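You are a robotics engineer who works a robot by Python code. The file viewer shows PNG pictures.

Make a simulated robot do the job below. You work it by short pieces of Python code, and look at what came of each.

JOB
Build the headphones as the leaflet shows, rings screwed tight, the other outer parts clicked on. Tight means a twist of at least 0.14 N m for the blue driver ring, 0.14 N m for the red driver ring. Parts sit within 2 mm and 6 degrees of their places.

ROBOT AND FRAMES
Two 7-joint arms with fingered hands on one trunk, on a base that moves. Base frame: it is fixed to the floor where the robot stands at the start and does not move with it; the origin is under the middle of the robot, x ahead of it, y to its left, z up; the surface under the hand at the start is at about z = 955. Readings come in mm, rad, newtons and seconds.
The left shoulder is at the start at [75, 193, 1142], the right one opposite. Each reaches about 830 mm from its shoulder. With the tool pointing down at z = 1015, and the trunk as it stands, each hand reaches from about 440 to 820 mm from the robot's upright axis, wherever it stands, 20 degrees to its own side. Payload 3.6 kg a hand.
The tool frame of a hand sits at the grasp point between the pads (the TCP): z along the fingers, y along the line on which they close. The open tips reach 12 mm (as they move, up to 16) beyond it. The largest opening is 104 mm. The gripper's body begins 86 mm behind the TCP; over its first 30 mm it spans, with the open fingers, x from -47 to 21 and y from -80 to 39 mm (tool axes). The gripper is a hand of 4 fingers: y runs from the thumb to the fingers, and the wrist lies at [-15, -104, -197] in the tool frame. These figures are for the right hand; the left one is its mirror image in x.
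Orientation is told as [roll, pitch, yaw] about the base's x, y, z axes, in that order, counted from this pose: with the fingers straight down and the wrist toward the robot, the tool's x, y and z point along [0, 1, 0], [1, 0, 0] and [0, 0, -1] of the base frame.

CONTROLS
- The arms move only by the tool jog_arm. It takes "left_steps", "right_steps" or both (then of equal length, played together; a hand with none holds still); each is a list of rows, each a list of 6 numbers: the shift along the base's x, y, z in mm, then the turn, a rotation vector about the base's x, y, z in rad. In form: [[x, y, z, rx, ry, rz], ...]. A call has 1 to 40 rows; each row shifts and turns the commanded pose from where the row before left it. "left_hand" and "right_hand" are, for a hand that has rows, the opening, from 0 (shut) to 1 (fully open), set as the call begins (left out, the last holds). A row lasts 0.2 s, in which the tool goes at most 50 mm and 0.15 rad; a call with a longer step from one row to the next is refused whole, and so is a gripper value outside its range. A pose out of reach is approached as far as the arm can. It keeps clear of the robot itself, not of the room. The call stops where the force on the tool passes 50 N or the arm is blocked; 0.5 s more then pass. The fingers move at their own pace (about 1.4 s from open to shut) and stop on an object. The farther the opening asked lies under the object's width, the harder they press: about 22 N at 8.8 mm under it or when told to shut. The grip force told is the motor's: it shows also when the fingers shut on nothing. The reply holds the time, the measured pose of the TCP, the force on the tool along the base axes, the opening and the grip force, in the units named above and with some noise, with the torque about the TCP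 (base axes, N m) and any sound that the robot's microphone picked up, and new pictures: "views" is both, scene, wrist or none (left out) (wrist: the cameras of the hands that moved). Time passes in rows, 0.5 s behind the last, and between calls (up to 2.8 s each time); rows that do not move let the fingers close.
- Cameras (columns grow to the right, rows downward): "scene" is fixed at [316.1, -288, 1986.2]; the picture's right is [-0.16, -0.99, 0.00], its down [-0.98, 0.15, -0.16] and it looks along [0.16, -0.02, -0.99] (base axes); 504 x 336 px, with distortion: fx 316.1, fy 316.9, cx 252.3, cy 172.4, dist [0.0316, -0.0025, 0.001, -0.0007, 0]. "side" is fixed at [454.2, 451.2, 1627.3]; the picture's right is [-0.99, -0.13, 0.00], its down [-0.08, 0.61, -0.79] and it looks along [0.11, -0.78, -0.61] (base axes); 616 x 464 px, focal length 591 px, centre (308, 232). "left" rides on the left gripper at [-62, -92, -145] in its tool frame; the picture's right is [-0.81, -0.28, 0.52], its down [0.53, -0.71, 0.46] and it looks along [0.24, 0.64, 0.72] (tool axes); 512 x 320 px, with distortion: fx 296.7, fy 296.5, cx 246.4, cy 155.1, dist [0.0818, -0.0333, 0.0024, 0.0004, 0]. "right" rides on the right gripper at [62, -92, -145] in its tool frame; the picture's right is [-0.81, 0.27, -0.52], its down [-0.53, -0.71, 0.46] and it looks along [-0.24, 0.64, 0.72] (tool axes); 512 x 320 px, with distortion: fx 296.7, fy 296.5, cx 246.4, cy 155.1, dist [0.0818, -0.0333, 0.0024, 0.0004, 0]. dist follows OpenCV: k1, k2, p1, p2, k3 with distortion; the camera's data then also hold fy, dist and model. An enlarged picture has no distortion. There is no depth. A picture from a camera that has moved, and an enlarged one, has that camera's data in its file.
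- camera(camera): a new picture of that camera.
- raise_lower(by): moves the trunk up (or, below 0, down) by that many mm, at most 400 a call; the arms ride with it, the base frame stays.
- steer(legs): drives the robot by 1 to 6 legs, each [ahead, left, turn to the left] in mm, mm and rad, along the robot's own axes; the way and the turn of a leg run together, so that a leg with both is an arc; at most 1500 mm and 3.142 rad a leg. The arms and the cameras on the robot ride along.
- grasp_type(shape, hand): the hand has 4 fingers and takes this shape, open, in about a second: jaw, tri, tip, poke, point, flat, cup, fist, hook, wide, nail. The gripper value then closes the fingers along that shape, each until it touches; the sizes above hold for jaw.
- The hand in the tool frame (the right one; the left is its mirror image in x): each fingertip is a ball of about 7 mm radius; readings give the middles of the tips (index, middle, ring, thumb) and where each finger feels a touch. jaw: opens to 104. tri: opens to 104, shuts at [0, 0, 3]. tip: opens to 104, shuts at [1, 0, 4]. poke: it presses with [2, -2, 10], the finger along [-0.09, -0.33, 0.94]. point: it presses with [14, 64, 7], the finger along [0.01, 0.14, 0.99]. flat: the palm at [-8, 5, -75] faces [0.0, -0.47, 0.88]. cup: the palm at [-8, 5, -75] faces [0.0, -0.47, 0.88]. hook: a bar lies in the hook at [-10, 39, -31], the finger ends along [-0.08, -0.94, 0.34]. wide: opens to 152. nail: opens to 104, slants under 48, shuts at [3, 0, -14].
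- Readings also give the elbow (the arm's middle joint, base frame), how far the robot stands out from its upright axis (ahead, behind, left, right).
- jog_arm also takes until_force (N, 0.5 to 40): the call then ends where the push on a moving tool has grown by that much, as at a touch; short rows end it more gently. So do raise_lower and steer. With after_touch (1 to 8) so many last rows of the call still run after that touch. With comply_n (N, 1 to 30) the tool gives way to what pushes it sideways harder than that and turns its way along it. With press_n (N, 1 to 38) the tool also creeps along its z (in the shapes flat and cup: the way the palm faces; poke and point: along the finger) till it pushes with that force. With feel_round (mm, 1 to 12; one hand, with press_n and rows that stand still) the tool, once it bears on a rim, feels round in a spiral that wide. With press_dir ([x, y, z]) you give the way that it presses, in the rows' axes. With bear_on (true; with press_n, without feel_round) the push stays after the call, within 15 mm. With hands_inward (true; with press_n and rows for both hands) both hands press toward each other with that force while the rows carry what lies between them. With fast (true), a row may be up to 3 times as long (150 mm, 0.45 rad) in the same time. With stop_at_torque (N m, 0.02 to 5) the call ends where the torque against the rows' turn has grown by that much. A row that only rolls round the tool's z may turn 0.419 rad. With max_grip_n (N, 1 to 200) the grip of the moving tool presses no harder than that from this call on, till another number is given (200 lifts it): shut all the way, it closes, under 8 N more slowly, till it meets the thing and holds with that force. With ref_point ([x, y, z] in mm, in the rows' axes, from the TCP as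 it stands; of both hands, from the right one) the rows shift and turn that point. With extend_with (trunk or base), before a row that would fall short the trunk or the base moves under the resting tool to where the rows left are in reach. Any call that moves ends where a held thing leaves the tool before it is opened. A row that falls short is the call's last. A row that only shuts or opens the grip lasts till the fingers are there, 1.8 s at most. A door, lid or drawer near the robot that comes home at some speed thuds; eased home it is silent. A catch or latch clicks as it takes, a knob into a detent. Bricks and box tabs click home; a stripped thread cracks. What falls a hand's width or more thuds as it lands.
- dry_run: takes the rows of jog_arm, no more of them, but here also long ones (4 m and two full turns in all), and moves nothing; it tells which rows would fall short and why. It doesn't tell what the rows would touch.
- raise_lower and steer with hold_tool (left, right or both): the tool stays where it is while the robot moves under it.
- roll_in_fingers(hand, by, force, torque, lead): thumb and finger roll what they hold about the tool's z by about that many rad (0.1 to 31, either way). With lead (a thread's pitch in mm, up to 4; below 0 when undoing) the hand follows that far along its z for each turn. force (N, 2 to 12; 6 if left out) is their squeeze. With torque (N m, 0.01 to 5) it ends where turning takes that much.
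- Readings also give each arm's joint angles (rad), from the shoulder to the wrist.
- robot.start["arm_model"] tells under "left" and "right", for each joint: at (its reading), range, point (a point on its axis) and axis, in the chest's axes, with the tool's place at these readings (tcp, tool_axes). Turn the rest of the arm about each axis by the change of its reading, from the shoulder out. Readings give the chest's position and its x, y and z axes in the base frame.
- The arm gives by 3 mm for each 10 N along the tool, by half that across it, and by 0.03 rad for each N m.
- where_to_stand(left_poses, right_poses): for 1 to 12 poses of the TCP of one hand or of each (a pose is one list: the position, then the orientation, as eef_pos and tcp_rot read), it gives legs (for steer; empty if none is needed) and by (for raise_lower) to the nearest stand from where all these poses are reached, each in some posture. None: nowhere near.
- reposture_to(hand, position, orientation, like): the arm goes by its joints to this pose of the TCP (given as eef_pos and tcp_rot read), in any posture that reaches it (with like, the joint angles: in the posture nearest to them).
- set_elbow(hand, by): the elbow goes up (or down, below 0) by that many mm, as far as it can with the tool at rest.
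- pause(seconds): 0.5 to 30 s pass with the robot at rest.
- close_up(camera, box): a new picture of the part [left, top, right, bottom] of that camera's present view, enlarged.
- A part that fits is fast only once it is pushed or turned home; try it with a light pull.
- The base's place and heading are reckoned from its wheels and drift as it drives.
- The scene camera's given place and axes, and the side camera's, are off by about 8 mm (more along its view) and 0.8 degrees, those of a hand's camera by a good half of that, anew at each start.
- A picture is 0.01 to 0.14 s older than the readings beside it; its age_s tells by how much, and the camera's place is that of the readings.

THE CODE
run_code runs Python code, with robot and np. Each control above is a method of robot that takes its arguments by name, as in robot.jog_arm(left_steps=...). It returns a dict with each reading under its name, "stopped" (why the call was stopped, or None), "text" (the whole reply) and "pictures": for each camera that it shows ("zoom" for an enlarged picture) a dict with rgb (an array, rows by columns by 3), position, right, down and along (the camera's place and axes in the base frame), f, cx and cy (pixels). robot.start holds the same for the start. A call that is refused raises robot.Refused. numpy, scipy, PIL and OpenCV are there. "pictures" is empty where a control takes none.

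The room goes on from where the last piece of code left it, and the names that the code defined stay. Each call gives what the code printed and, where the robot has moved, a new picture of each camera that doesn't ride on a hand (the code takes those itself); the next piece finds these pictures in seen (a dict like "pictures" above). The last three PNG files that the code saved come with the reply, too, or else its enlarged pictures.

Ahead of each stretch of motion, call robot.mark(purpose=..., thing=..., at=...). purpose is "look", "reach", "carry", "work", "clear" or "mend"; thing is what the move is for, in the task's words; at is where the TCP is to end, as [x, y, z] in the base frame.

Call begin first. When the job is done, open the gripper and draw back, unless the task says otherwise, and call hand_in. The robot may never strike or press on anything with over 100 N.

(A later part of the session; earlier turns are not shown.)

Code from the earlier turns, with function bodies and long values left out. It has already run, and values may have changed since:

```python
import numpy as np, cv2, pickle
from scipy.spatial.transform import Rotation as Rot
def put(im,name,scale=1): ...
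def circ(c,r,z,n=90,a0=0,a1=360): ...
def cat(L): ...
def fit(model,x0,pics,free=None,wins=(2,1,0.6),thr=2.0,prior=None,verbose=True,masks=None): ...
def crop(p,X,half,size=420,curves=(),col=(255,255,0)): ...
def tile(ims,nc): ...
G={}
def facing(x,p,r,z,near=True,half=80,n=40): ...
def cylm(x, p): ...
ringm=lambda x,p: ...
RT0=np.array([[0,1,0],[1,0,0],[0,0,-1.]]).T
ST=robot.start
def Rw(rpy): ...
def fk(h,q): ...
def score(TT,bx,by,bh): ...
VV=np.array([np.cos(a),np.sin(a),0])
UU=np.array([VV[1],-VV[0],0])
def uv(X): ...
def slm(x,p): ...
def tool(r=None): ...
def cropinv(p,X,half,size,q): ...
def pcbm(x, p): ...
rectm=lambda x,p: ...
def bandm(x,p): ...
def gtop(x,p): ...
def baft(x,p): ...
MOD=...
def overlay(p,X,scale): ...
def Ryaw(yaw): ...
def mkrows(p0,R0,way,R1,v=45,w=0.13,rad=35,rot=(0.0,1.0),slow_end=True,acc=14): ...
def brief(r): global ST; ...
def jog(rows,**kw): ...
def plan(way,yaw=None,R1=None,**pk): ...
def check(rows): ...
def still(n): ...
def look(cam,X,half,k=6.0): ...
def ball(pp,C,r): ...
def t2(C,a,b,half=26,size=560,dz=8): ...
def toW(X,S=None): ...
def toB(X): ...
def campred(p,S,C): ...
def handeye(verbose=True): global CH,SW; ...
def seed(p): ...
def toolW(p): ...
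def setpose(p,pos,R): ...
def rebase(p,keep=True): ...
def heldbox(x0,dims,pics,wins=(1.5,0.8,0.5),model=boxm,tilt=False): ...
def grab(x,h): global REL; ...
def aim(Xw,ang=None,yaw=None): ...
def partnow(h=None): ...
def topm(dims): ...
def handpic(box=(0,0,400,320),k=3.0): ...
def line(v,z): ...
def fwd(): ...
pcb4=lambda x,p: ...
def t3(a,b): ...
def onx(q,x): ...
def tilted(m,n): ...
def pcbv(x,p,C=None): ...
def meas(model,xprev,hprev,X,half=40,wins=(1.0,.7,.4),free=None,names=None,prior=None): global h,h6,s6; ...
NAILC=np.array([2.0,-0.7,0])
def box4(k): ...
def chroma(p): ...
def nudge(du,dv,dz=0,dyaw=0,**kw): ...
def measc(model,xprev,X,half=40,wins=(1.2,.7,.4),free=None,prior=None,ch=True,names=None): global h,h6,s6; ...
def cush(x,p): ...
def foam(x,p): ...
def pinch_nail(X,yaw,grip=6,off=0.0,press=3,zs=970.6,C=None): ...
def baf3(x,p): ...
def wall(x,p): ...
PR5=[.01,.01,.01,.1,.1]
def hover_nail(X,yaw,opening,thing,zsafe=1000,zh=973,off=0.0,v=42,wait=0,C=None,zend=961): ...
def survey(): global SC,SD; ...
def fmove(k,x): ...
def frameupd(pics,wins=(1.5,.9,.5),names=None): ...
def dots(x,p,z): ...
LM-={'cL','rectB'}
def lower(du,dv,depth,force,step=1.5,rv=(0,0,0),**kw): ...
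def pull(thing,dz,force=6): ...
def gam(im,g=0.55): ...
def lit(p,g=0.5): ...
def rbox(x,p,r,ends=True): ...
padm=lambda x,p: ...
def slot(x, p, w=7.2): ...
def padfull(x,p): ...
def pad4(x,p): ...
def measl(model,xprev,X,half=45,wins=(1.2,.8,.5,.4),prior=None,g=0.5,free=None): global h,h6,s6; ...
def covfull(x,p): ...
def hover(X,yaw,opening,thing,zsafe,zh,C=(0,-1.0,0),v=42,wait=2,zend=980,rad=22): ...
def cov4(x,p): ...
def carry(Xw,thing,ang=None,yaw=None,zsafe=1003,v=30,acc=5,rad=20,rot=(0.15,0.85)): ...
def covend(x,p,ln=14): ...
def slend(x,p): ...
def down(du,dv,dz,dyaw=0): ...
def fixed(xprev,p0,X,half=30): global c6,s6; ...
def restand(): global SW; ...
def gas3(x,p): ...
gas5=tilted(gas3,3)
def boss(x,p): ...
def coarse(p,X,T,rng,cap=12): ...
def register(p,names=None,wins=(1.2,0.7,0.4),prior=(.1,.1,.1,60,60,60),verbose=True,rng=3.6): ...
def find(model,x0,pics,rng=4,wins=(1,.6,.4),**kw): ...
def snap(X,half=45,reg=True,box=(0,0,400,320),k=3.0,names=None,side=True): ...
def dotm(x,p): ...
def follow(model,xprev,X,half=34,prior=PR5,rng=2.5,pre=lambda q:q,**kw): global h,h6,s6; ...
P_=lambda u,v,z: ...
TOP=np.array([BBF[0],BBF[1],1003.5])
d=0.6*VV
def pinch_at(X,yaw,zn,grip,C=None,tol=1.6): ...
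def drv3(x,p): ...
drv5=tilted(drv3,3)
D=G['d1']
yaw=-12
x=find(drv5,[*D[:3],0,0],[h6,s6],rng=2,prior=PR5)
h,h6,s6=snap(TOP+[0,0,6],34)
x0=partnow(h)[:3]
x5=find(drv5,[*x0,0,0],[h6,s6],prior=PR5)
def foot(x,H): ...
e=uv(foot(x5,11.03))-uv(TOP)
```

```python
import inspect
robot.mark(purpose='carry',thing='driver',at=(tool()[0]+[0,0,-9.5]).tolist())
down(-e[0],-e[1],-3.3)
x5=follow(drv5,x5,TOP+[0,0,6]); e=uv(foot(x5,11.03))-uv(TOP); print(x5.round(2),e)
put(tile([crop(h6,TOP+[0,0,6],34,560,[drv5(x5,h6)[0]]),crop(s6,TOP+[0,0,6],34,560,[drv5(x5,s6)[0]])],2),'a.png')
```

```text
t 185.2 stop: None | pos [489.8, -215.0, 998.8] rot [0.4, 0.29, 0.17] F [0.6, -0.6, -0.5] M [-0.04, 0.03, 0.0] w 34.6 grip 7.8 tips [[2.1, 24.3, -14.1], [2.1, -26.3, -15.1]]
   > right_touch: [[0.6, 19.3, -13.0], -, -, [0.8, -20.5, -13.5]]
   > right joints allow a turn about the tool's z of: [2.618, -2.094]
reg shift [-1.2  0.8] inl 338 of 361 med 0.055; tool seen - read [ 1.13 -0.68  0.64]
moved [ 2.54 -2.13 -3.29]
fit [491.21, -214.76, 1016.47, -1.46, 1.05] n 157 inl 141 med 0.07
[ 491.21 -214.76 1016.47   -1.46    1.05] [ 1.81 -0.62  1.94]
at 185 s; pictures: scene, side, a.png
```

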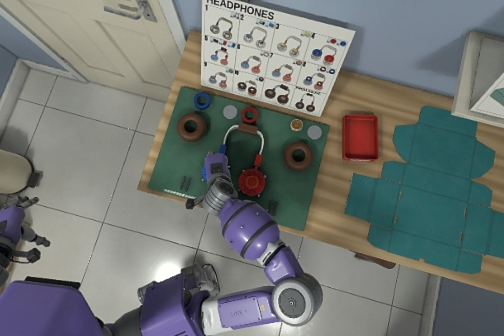

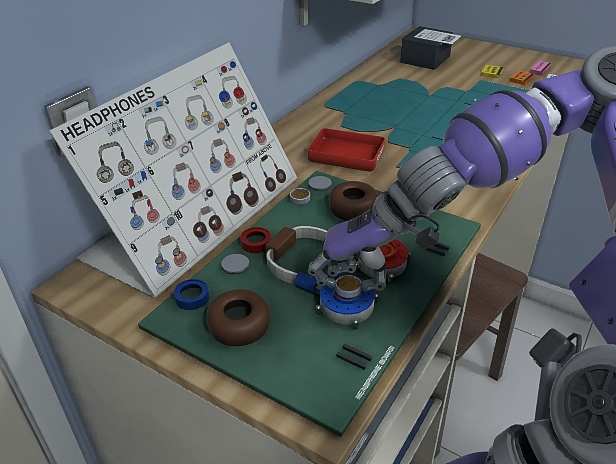

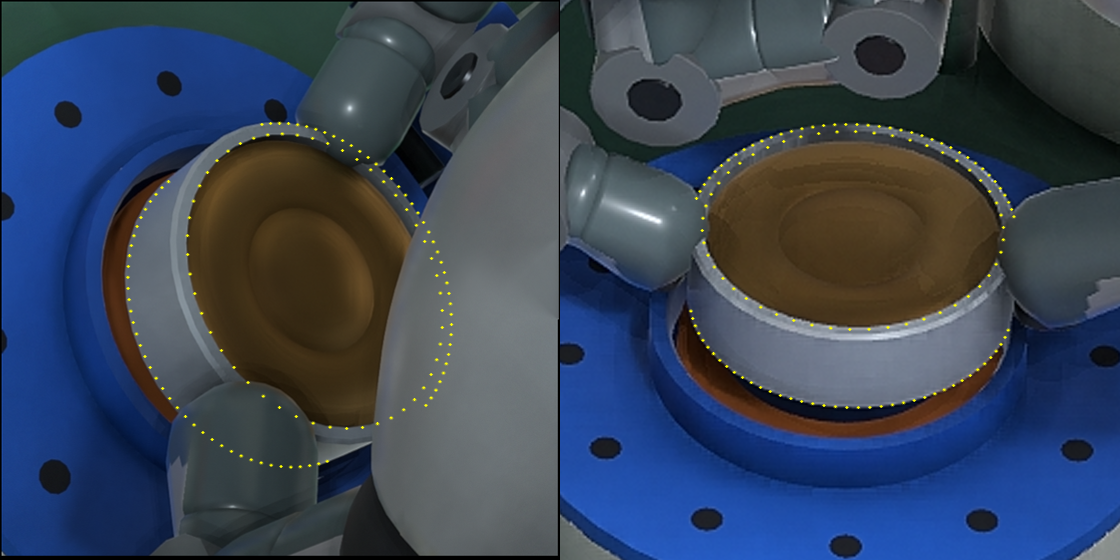

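```python
nudge(-e[0]*.85,-e[1]*.85,-0.6)
x5=follow(drv5,x5,TOP+[0,0,6]); e=uv(foot(x5,11.03))-uv(TOP); print(x5.round(2),e)
if np.hypot(*e[:2])<0.9:
    lower(-e[0]*.5,-e[1]*.5,e[2]+4.3,3)
    x5=follow(drv5,x5,TOP+[0,0,4]); e=uv(foot(x5,11.03))-uv(TOP); print(x5.round(2),e)
put(tile([crop(h6,TOP+[0,0,6],34,560,[drv5(x5,h6)[0]]),crop(s6,TOP+[0,0,6],34,560,[drv5(x5,s6)[0]])],2),'a.png')
```

```text
t 185.9 stop: None | pos [491.2, -213.9, 998.7] rot [0.46, 0.29, 0.17] F [0.7, -0.4, -0.1] M [0.01, -0.01, -0.02] w 34.6 grip 7.5 tips [[2.1, 24.3, -14.1], [2.1, -26.3, -15.1]]
   > right_touch: [[0.9, 19.1, -13.3], -, -, [0.5, -20.2, -13.8]]
   > right joints allow a turn about the tool's z of: [2.618, -2.094]
reg shift [-0.6  1.4] inl 322 of 340 med 0.05; tool seen - read [ 1.56 -0.26  0.04]
moved [-2.14  1.03 -0.7 ]
fit [492.89, -212.99, 1015.92, -1.68, 1.2] n 168 inl 166 med 0.1
[ 492.89 -212.99 1015.92   -1.68    1.2 ] [-0.53  0.13  1.4 ]
t 187.4 stop: None | pos [491.0, -214.2, 993.2] rot [0.29, 0.34, 0.17] F [-0.3, -0.5, 1.5] M [0.02, -0.03, 0.01] w 34.8 grip 8.2 tips [[2.1, 24.3, -14.1], [2.1, -26.3, -15.1]]
   > right_touch: [[1.1, 19.7, -11.8], -, -, [1.0, -20.1, -13.0]]
   > right joints allow a turn about the tool's z of: [2.618, -2.269]
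reg shift [-1.6  1. ] inl 303 of 317 med 0.055; tool seen - read [ 1.57 -0.92  0.79]
moved [ 0.96  0.23 -4.72]
fit [492.53, -214.01, 1011.39, -1.12, 1.17] n 135 inl 128 med 0.06
[ 492.53 -214.01 1011.39   -1.12    1.17] [ 0.56  0.33 -3.14]
at 187 s; pictures: scene, side, a.png
```

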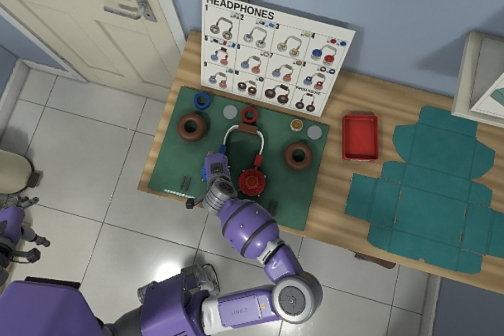

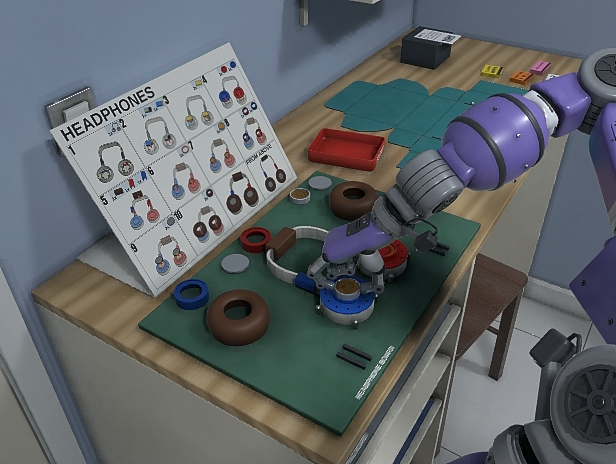

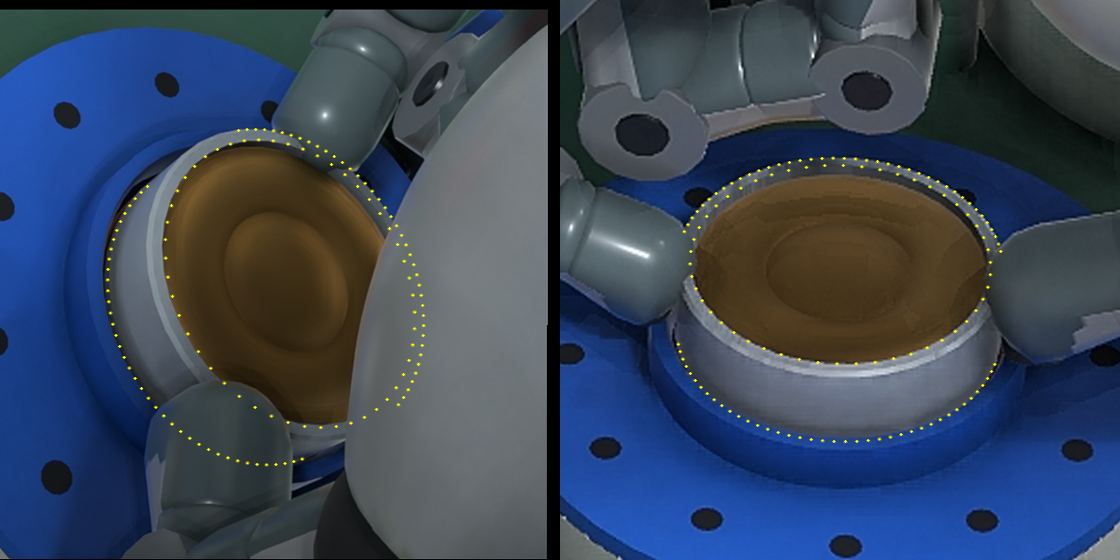

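```python
survey()
xd2=find(drv3,G['d2'][:3],[SC,SD],rng=4); print(xd2, uv(xd2))
print(uv(G['m2']),uv(G['cu2']), uv(G['d1']))
X=np.array(xd2[:3])
put(tile([crop(SC,X,80,560,[drv3(xd2,SC)[0]]),crop(SD,X,80,560,[drv3(xd2,SD)[0]])],2),'a.png')
print(REL, NAILC)
```

```text
fit [607.97, -497.17, 981.7] n 222 inl 211 med 0.05
[ 607.9653666  -497.16848346  981.6953439 ] [150.87 223.94 981.7 ]
[214.42 217.45 975.79] [179.94 121.64 961.03] [ 95.49 221.33 981.67]
(array([ -0.97257504,  -0.92863135, -15.11460142]), 0) [ 2.  -0.7  0. ]
at 187 s; pictures: a.png
```

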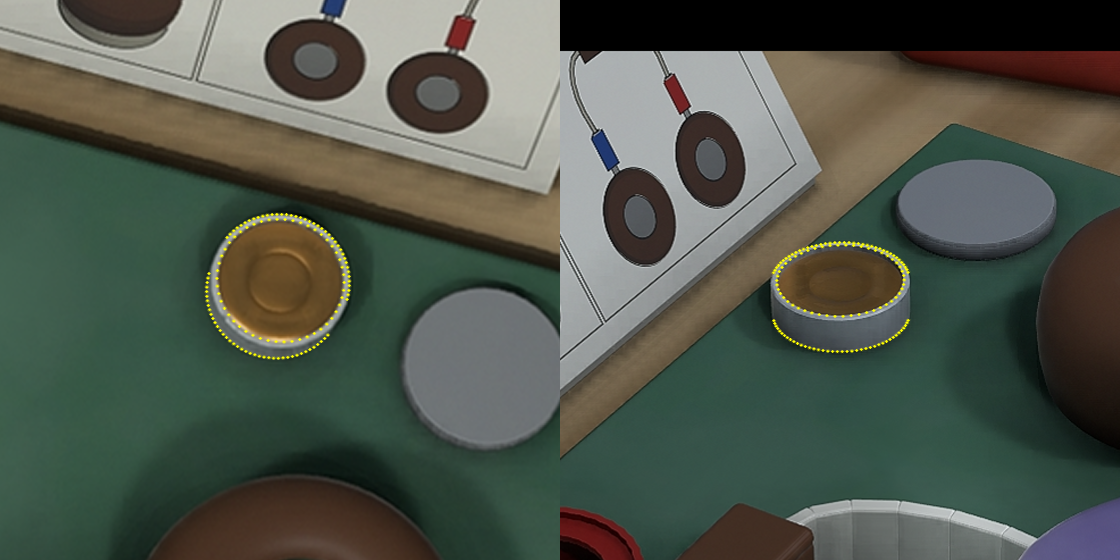

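```python
p=tool()[0]
robot.mark(purpose='clear',thing='driver',at=[p[0],p[1],1015])
jog(still(1),right_hand=0.46)
XD=np.array(xd2[:3]); 
B=hover_nail(XD,-44,0.47,'driver',zsafe=1016,zh=980,zend=966)
LM.discard('d2')
h,h6,s6=snap(XD,40)
xd=find(drv3,xd2,[h6,s6],rng=2.5); print(xd,uv(xd))
put(tile([crop(h6,XD,40,560,[drv3(xd,h6)[0]]),crop(s6,XD,40,560,[drv3(xd,s6)[0]])],2),'a.png')
sb=look('side',TOP,40); cb=look('scene',TOP,40)
xb=find(drv5,[TOP[0],TOP[1],1010.6,0,0],[sb,cb],rng=2.5,prior=PR5); print('blue driver',xb,uv(xb)-uv(TOP))
put(tile([crop(sb,TOP,40,560,[drv5(xb,sb)[0]]),crop(cb,TOP,40,560,[drv5(xb,cb)[0]])],2),'b.png')
```

```text
t 188.9 stop: None | pos [490.8, -214.4, 992.3] rot [0.4, 0.29, 0.23] F [-0.6, 0.3, -0.7] M [0.01, -0.02, 0.03] w 48.4 grip 0.0 tips [[0.7, 30.8, -13.4], [1.2, -31.1, -12.9]]
   > right_mean force: [-0.1, 0.27, 0.77]
   > right joints allow a turn about the tool's z of: [2.618, -2.269]
15 rows: every row is in reach
t 192.2 stop: None | pos [607.9, -501.3, 981.7] rot [-0.4, -0.17, -43.89] F [-0.1, 0.7, 0.2] M [0.05, 0.0, -0.02] w 48.6 grip 0.0 tips [[1.7, 30.5, -13.1], [1.2, -32.3, -14.3]]
   > right joints allow a turn about the tool's z of: [1.047, -0.873]
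reg shift [-2.   1.4] inl 8 of 9 med 0.072; TOO FEW, kept the readings; tool seen - read [0. 0. 0.]
fit [607.31, -495.29, 983.08] n 176 inl 156 med 0.11
[ 607.31117176 -495.28728761  983.08058582] [149.43 222.57 983.08]
fit [491.92, -213.46, 1011.25, 0.78, 0.39] n 184 inl 168 med 0.08
blue driver [ 491.91745157 -213.45856215 1011.25201714    0.77531116    0.38594211] [ 0.53 -0.24  7.75]
at 192 s; pictures: scene, side, a.png, b.png
```

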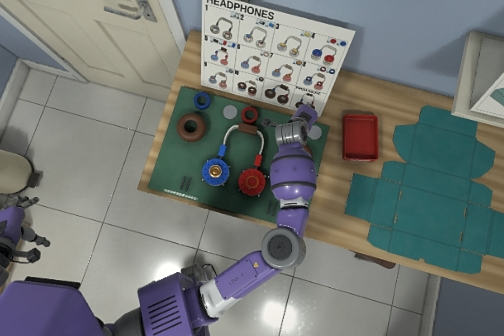

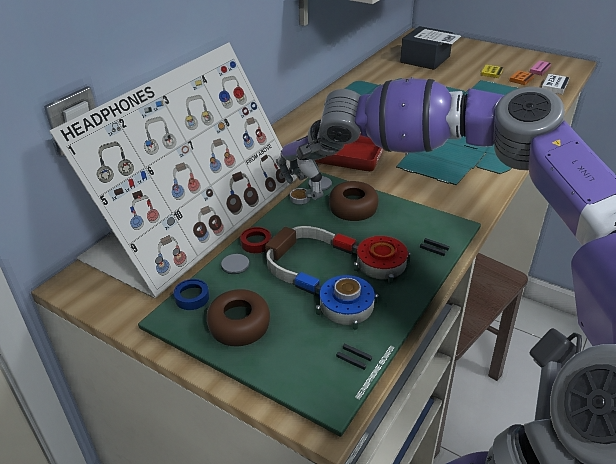

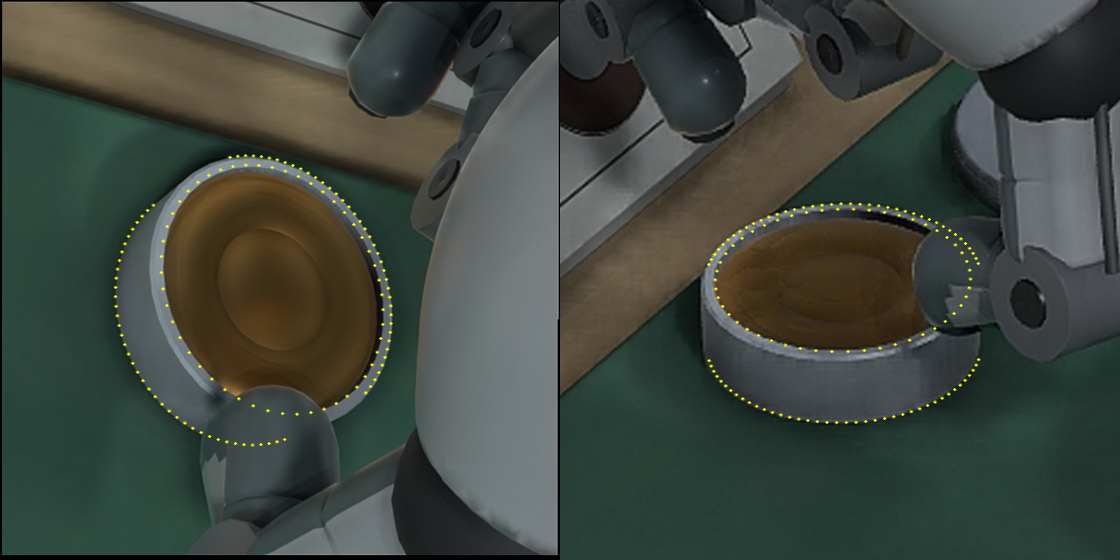

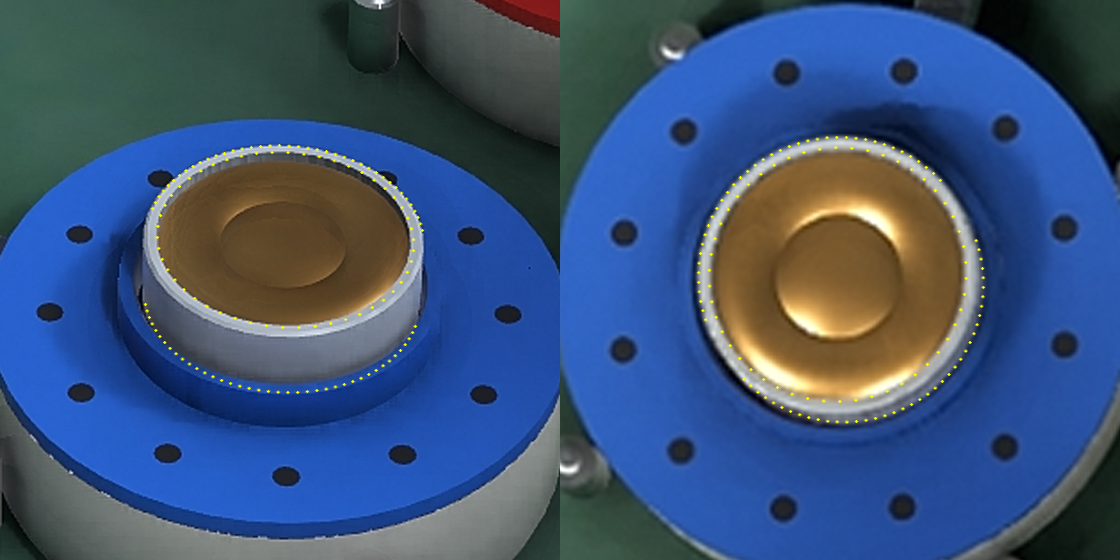

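```python
LM.add('d2'); 
h,h6,s6=snap(XD,40)
xd=find(drv3,xd2,[h6],rng=2.5,prior=[.01,.01,30]); print(xd,uv(xd))
t=np.array(ST['right_fingertips']); C=(t[0]+t[3])/2*[1,1,0]; tp,tR=toolW(h); print('tool',tp,'off',(xd[:3]-(tp+tR@C)).round(2))
put(tile([crop(h6,XD,40,560,[drv3(xd,h6)[0]])],1),'a.png')
```

```text
reg shift [-0.4  1. ] inl 78 of 79 med 0.024; TOO FEW, kept the readings; tool seen - read [0. 0. 0.]
fit [607.47, -496.84, 981.26] n 75 inl 73 med 0.04
[ 607.47305945 -496.83663755  981.25538236] [150.77 223.36 981.26]
tool [ 608.43580772 -497.66614153  984.43899164] off [-1.32 -0.84 -3.17]
at 192 s; pictures: a.png
```

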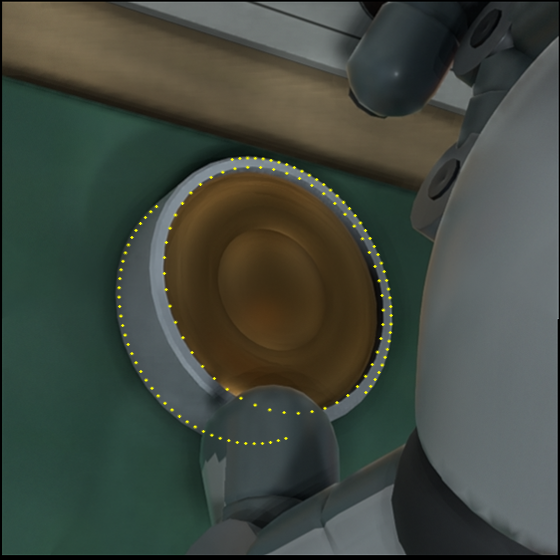

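```python
LM.discard('d2')
ok=pinch_at(xd,-44,973.6,8)
print(ok)
h,h6,s6=snap(XD,40)
x5=find(drv5,[*xd[:3],0,0],[h6],rng=2.5,prior=[.01,.01,3,.3,.3]); print(x5); grab(x5[:3],h)
put(tile([crop(h6,XD,40,560,[drv5(x5,h6)[0]]),crop(s6,XD,40,560,[drv5(x5,s6)[0]])],2),'a.png')
```

```text
correction [-1.32 -0.84] gap 17.6
t 193.9 stop: None | pos [605.2, -503.1, 964.1] rot [-0.06, 0.0, -43.95] F [0.3, 0.5, -0.1] M [-0.02, 0.02, -0.01] w 48.6 grip 0.0 tips [[1.7, 30.5, -13.1], [1.2, -32.3, -14.3]]
   > right joints allow a turn about the tool's z of: [1.047, -0.873]
t 195.4 stop: None | pos [605.2, -503.1, 964.2] rot [-0.06, 0.0, -43.95] F [1.0, 0.3, 0.0] M [-0.02, -0.01, -0.01] w 34.2 grip 7.9 tips [[2.0, 23.1, -13.5], [2.1, -26.5, -14.8]]
   > right_mean force: [0.03, -0.02, -0.08]
   > right_touch: [[1.5, 19.2, -13.0], -, -, [3.5, -20.1, -14.3]]
   > right joints allow a turn about the tool's z of: [1.047, -0.873]
True
reg shift [1.  2.2] inl 15 of 15 med 0.031; TOO FEW, kept the readings; tool seen - read [-0.  0.  0.]
fit [607.91, -496.58, 981.29, 0.19, 1.9] n 63 inl 59 med 0.07
[ 607.91424025 -496.58356121  981.28715695    0.18867313    1.89611382]
in tool [  3.56  -0.44 -14.25] 0
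at 195 s; pictures: scene, side, a.png
```

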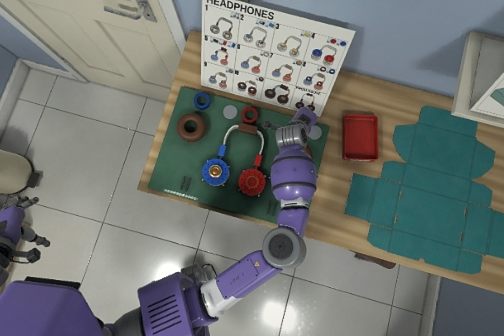

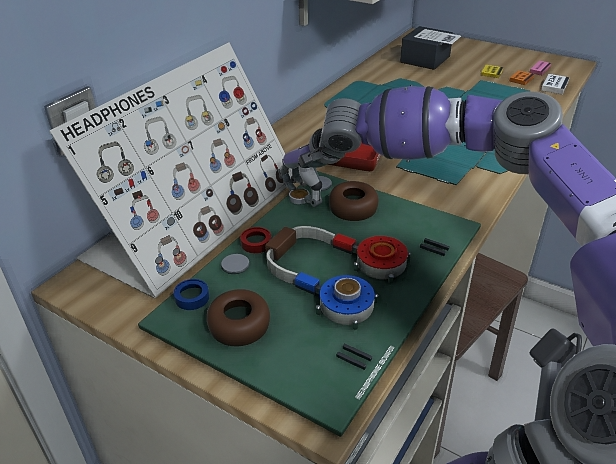

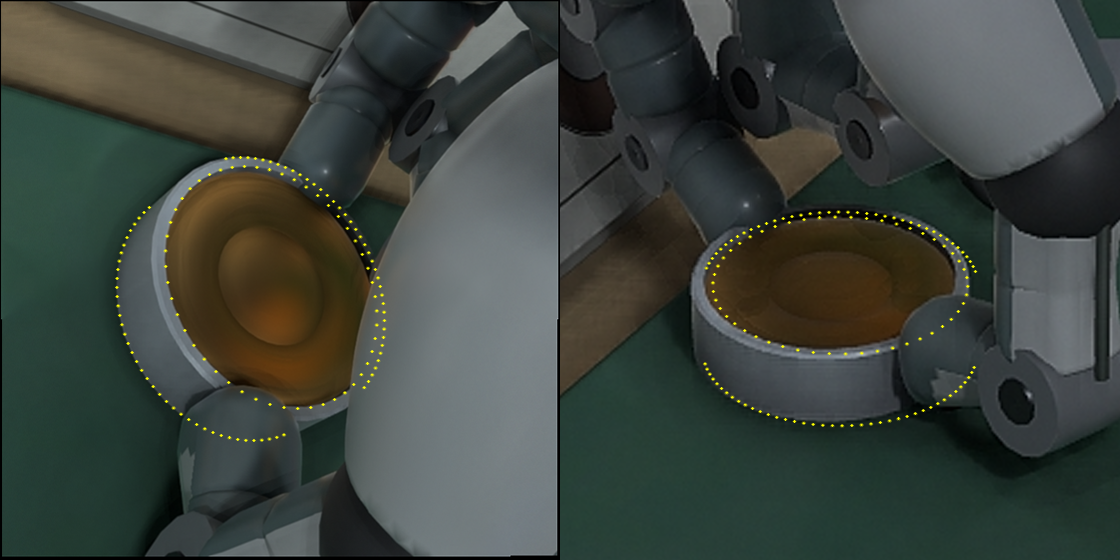

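```python
TOP=np.r_[G['rbaf'][:2],1003.65]
hprev=h
carry(TOP+[0,0,11.03+5.5],'driver',yaw=-15,zsafe=1016,v=32)
h,h6,s6=snap(TOP+[0,0,8],34)
x5=find(drv5,[*partnow(h)[:3],0,0],[h6,s6],rng=3,prior=PR5); e=uv(foot(x5,11.03))-uv(TOP); print(x5.round(2),e); grab(x5[:3],h)
put(tile([crop(h6,TOP+[0,0,6],34,560,[drv5(x5,h6)[0]]),crop(s6,TOP+[0,0,6],34,560,[drv5(x5,s6)[0]])],2),'a.png')
```

```text
15 rows: every row is in reach
t 198.8 stop: None | pos [442.4, -327.0, 1002.8] rot [0.34, 0.0, -15.01] F [-1.1, 0.4, 0.6] M [-0.01, 0.0, -0.01] w 33.8 grip 8.1 tips [[2.0, 23.1, -13.5], [2.1, -26.5, -14.8]]
   > right_touch: [[1.6, 19.3, -14.0], -, -, [2.2, -20.7, -13.8]]
   > right joints allow a turn about the tool's z of: [2.967, -2.269]
reg shift [-1.   0.6] inl 383 of 413 med 0.082; tool seen - read [ 0.75 -0.66  0.28]
fit [444.61, -321.08, 1021.19, -0.61, -0.3] n 159 inl 158 med 0.1
[ 444.61 -321.08 1021.19   -0.61   -0.3 ] [-0.99  1.58  6.51]
in tool [  4.16  -0.95 -15.56] 0
at 199 s; pictures: scene, side, a.png
```

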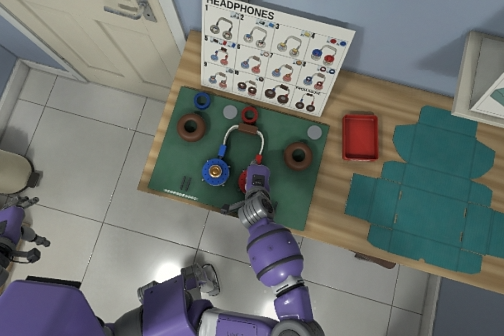

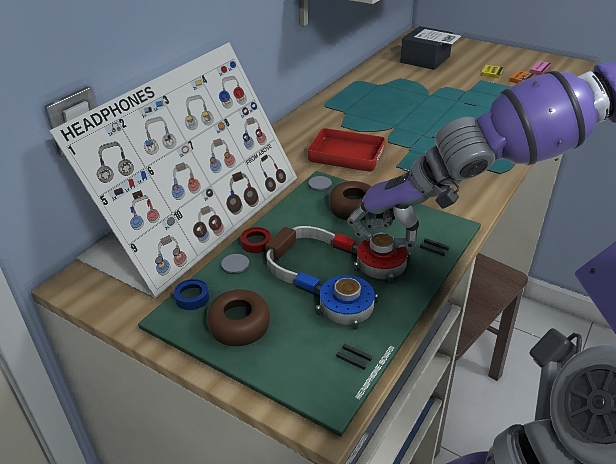

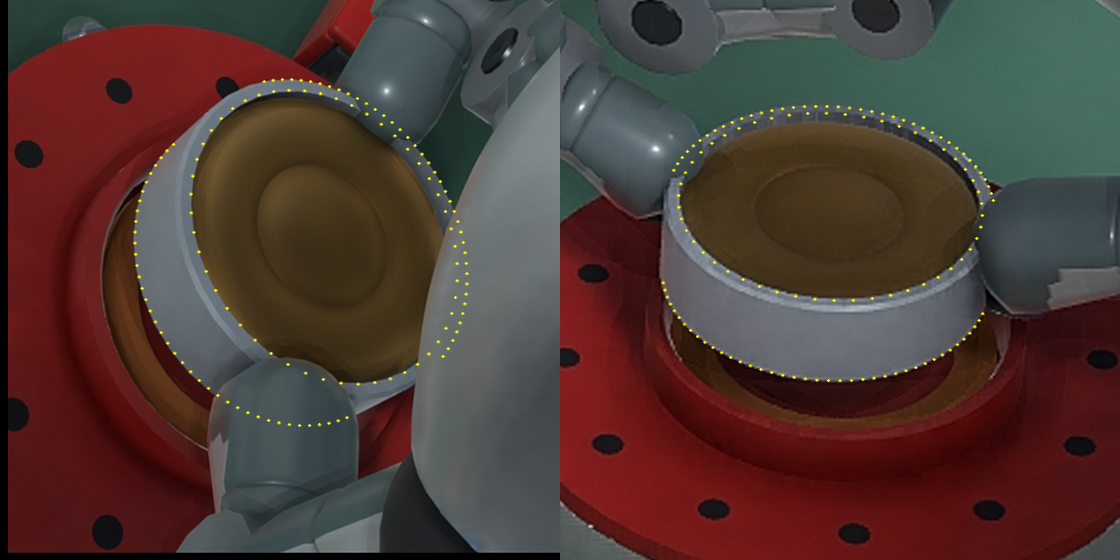

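```python
down(-e[0]*.9,-e[1]*.9,-4.2)
x5=follow(drv5,x5,TOP+[0,0,6]); e=uv(foot(x5,11.03))-uv(TOP); print(x5.round(2),e)
if np.hypot(*e[:2])>0.9:
    nudge(-e[0]*.85,-e[1]*.85,-0.5)
    x5=follow(drv5,x5,TOP+[0,0,6]); e=uv(foot(x5,11.03))-uv(TOP); print(x5.round(2),e)
if np.hypot(*e[:2])<=0.9:
    lower(-e[0]*.5,-e[1]*.5,e[2]+4.3,3)
    x5=follow(drv5,x5,TOP+[0,0,4]); e=uv(foot(x5,11.03))-uv(TOP); print(x5.round(2),e)
put(tile([crop(h6,TOP+[0,0,6],34,560,[drv5(x5,h6)[0]]),crop(s6,TOP+[0,0,6],34,560,[drv5(x5,s6)[0]])],2),'a.png')
```

```text
t 199.8 stop: None | pos [441.6, -327.7, 998.3] rot [0.34, 0.0, -15.01] F [0.9, 0.4, -1.1] M [0.0, 0.01, 0.01] w 33.8 grip 8.2 tips [[2.0, 23.1, -13.5], [2.1, -26.5, -14.8]]
   > right_touch: [[1.9, 19.0, -14.1], -, -, [3.1, -20.3, -13.8]]
   > right joints allow a turn about the tool's z of: [2.967, -2.269]
reg shift [-0.6 -0.2] inl 385 of 426 med 0.093; tool seen - read [-0.05 -0.45  0.08]
moved [ 1.12 -1.25 -4.68]
fit [443.12, -321.61, 1016.29, -0.41, -0.46] n 164 inl 159 med 0.09
[ 443.12 -321.61 1016.29   -0.41   -0.46] [0.13 0.49 1.61]
t 201.7 stop: stopped in row 6 (right hand): the force on the tool changed by as much as was asked; the commanded pose now lies on the row's line, as far along as the tool got | pos [439.5, -327.8, 994.9] rot [0.34, 0.0, -15.01] F [-0.7, 0.0, 0.7] M [-0.03, 0.0, 0.05] w 33.7 grip 7.8 tips [[2.0, 23.1, -13.5], [2.1, -26.5, -14.8]]
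   > right_touch: [[2.5, 19.1, -13.0], -, -, [2.5, -19.1, -14.1]]
   > right joints allow a turn about the tool's z of: [2.967, -2.269]
   > stopped in row 6 (right hand): the force on the tool changed by as much as was asked; the commanded pose now lies on the row's line, as far along as the tool got
reg shift [-0.4  0.2] inl 385 of 418 med 0.093; tool seen - read [ 1.12 -0.37 -0.88]
moved [ 0.4  -0.82 -4.33]
fit [442.3, -321.8, 1011.86, -0.31, 0.02] n 144 inl 138 med 0.05
[ 442.3  -321.8  1011.86   -0.31    0.02] [ 0.56 -0.16 -2.82]
at 202 s; pictures: scene, side, a.png
```

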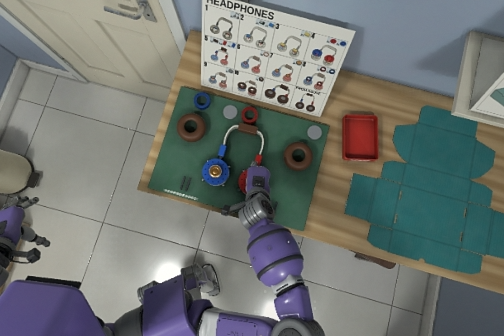

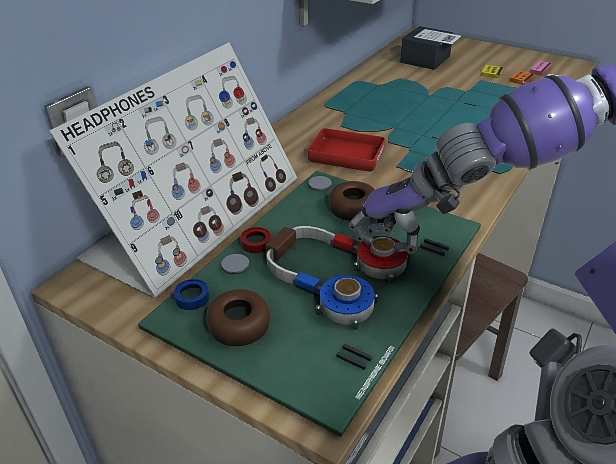

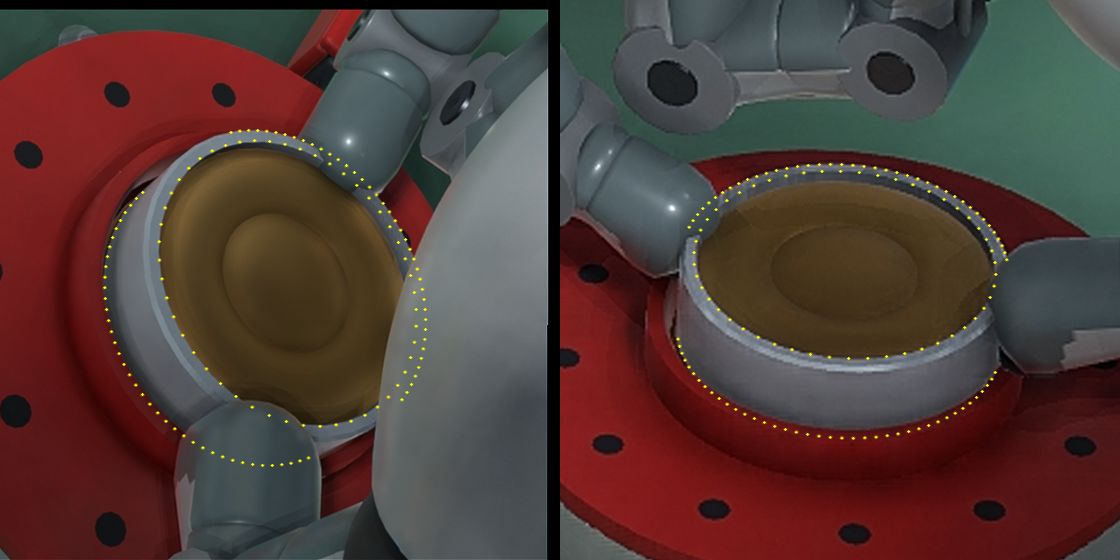

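```python
survey()
ims=[]
for k in ['bring','rring']:
    x0=np.array(G[k]); 
    ring3=lambda x,p,x0=x0: MOD[k](np.r_[x[:2],x0[2:]],p)
    x=find(ring3,x0[:2],[SC,SD],rng=4); print(k,x,uv(np.r_[x,0]),x-x0[:2])
    G[k]=np.r_[x,x0[2:]]
    X=np.r_[x,980]
    ims+=[crop(SC,X,60,500,[MOD[k](G[k],SC)[0]]),crop(SD,X,60,500,[MOD[k](G[k],SD)[0]])]
put(tile(ims,2),'a.png')
print(uv(G['pad']),uv(G['cu1']),uv(G['m1']))
```

```text
Traceback (most recent call last):
  File "code127", line 6, in <module>
    x=find(ring3,x0[:2],[SC,SD],rng=4); print(k,x,uv(np.r_[x,0]),x-x0[:2])
ValueError: operands could not be broadcast together with shapes (2,) (3,)
at 202 s; pictures: 1824_zoom.png, 1825_zoom.png, 1826_zoom.png
```

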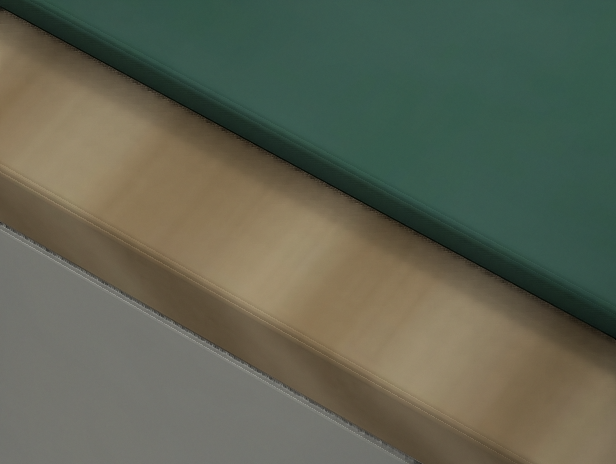

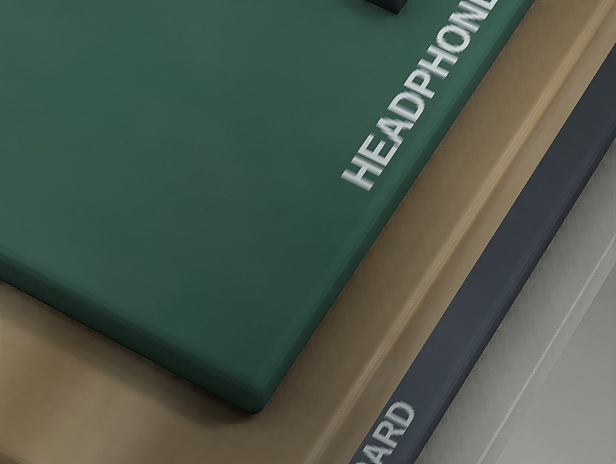

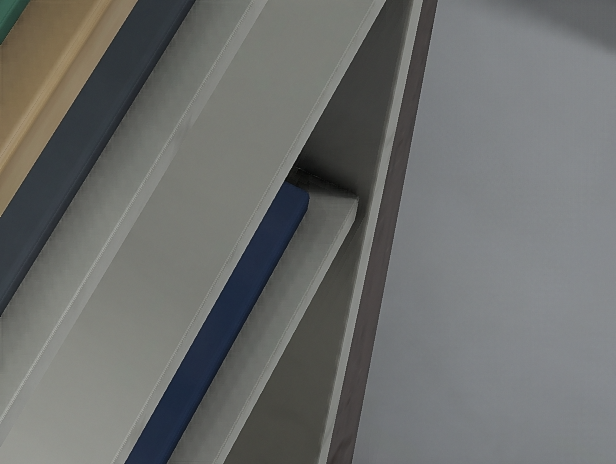

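```python
ims=[]
for k in ['bring','rring']:
    x0=np.array(G[k])
    f3=lambda x,p,x0=x0,k=k: MOD[k](np.r_[x[:3],x0[3],x0[4]+x[2]-x0[2],x0[5],x0[6]+x[2]-x0[2]],p)
    x=find(f3,x0[:3],[SC,SD],rng=4,prior=[.01,.01,1]); print(k,x,uv(x),x-x0[:3])
    X=np.r_[x[:2],980]
    ims+=[crop(SC,X,45,520,[f3(x,SC)[0]]),crop(SD,X,45,520,[f3(x,SD)[0]])]
put(tile(ims,2),'a.png')
print(uv(G['pad']),uv(G['cu1']),uv(G['m1']))
```

```text
fit [737.31, -200.86, 986.72] n 220 inl 220 med 0.04
bring [ 737.30837086 -200.86410932  986.71592769] [-172.39  218.31  986.72] [0.0296969  0.00135113 0.02157546]
fit [664.38, -348.68, 985.83] n 175 inl 162 med 0.05
rring [ 664.37633538 -348.68031842  985.82910451] [ -7.63 213.48 985.83] [0.05205837 0.00480818 0.05234232]
[  0.17 164.47 999.73] [-177.31  120.6   961.03] [-73.13 209.16 975.51]
at 202 s; pictures: a.png
```

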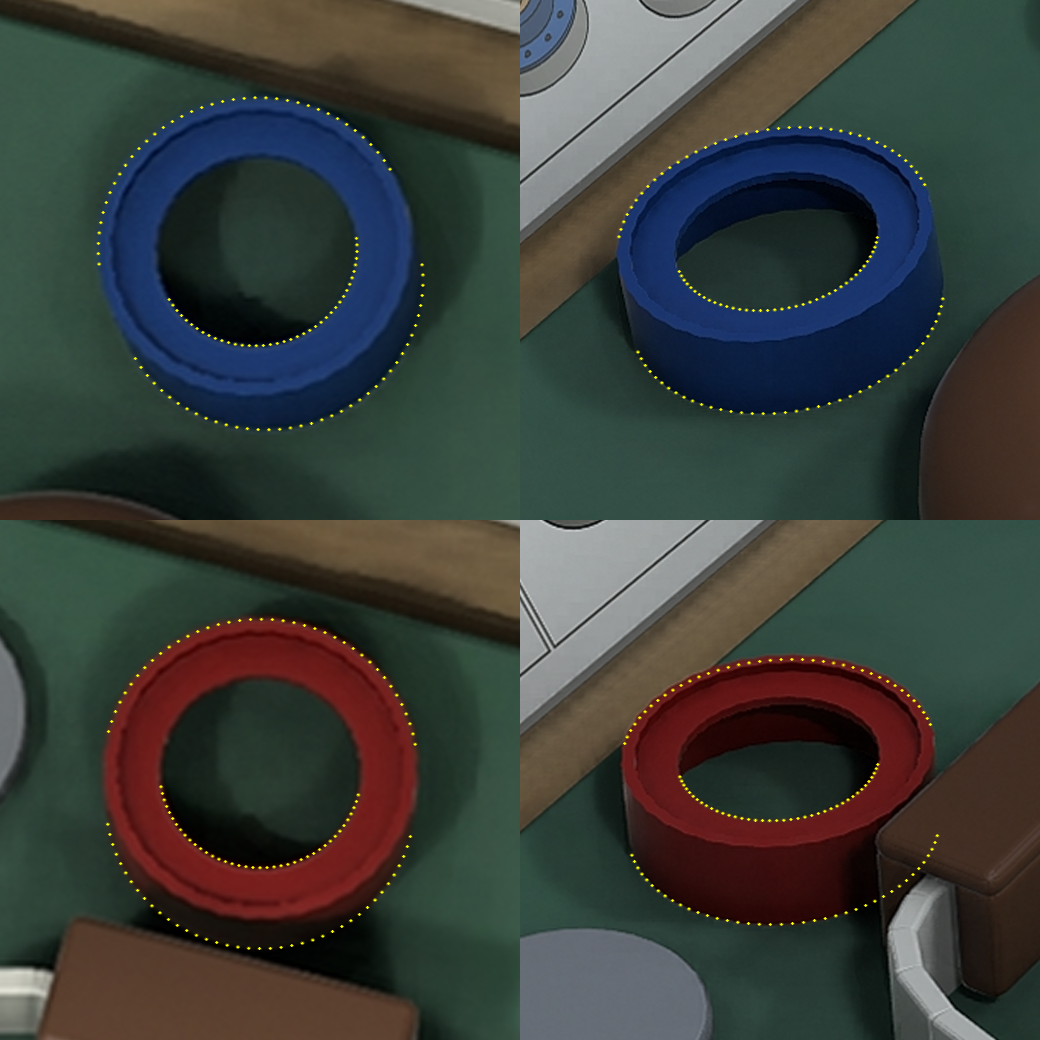

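```python
p=tool()[0]
XR=np.array(G['bring'][:3]); yawR=20
B=toB(XR)-Ryaw(yawR).as_matrix()@RT0@np.array([1.0,-1.0,0])
rows=plan([[p[0],p[1],1030],[B[0],B[1],1030]],yawR,v=44,rad=22,rot=(0.15,0.9),acc=7)
assert check(np.r_[rows,[[0,0,-45,0,0,0]]])
robot.mark(purpose='clear',thing='driver',at=[p[0],p[1],1030])
jog(still(1),right_hand=0.46)
robot.mark(purpose='reach',thing='blue driver ring',at=[B[0],B[1],982])
jog(rows)
r=robot.grasp_type(shape='tip',hand='right'); ST=r; brief(r)
p=tool()[0]
jog(plan([[B[0],B[1],1001]],yawR,v=12,acc=5),right_hand=0.64)
h,h6,s6=snap(XR,45)
def ring3(k):
    x0=np.array(G[k]); return lambda x,p: ringm(np.r_[x[:3],x0[3],x0[4]+x[2]-x0[2],x0[5],x0[6]+x[2]-x0[2]],p)
rb3=ring3('bring'); rb5=tilted(rb3,3)
xr=find(rb3,XR,[h6],rng=2.5,prior=[.01,.01,3]); print(xr,xr-XR)
t=np.array(ST['right_fingertips']); C=(t[0]+t[3])/2*[1,1,0]; tp,tR=toolW(h); print('tool',tp,'off',(xr[:3]-(tp+tR@C)).round(2))
put(tile([crop(h6,XR,45,560,[rb3(xr,h6)[0]]),crop(s6,XR,45,560,[rb3(xr,s6)[0]])],2),'a.png')
sb=look('side',TOP,40); cb=look('scene',TOP,40)
xb=find(drv5,[TOP[0],TOP[1],1011,0,0],[sb,cb],rng=2.5,prior=PR5); print('red driver',xb,uv(xb)-uv(TOP))
put(tile([crop(sb,TOP,40,560,[drv5(xb,sb)[0]]),crop(cb,TOP,40,560,[drv5(xb,cb)[0]])],2),'b.png')
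```

```text
15 rows: every row is in reach
t 203.2 stop: None | pos [439.5, -327.9, 994.7] rot [0.34, 0.0, -15.01] F [-0.6, 0.5, 0.8] M [-0.01, 0.0, -0.02] w 47.4 grip 0.1 tips [[1.5, 31.2, -14.3], [1.4, -30.5, -14.1]]
   > right_mean force: [-0.11, 0.22, 0.54]
   > right joints allow a turn about the tool's z of: [2.967, -2.269]
t 206.7 stop: None | pos [740.3, -202.1, 1029.5] rot [0.11, 0.0, 20.0] F [-0.2, 0.5, -1.6] M [0.0, 0.0, -0.04] w 47.4 grip 0.1 tips [[1.5, 31.2, -14.3], [1.4, -30.5, -14.1]]
   > right joints allow a turn about the tool's z of: [1.571, -0.349]
t 207.6 stop: None | pos [740.3, -202.3, 1029.7] rot [0.06, -0.06, 20.0] F [-0.4, -0.2, 0.3] M [0.04, -0.02, -0.03] w 92.6 grip 0.0 tips [[0.2, 56.8, 2.8], [2.7, -59.3, 2.4]]
t 209.0 stop: None | pos [739.3, -204.3, 1000.8] rot [0.06, -0.06, 20.0] F [-0.2, 0.5, 0.4] M [0.03, 0.01, -0.02] w 67.5 grip 0.1 tips [[0.1, 39.9, 4.3], [0.4, -41.7, 2.7]]
   > right joints allow a turn about the tool's z of: [1.571, -0.349]
reg shift [-0.4 -0.8] inl 86 of 86 med 0.047; TOO FEW, kept the readings; tool seen - read [-0. -0.  0.]
fit [737.41, -200.27, 986.78] n 82 inl 82 med 0.05
[ 737.41444976 -200.27143172  986.78449752] [0.13577581 0.59402873 0.09014529]
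tool [ 738.69953602 -202.21207968 1003.04870201] off [ -0.35   2.01 -16.26]
fit [442.13, -323.08, 1010.34, -0.35, 0.33] n 138 inl 115 med 0.07
red driver [ 442.12814184 -323.08456469 1010.34432402   -0.35486002    0.32646748] [1.8  0.28 6.69]
at 209 s; pictures: scene, side, a.png, b.png
```

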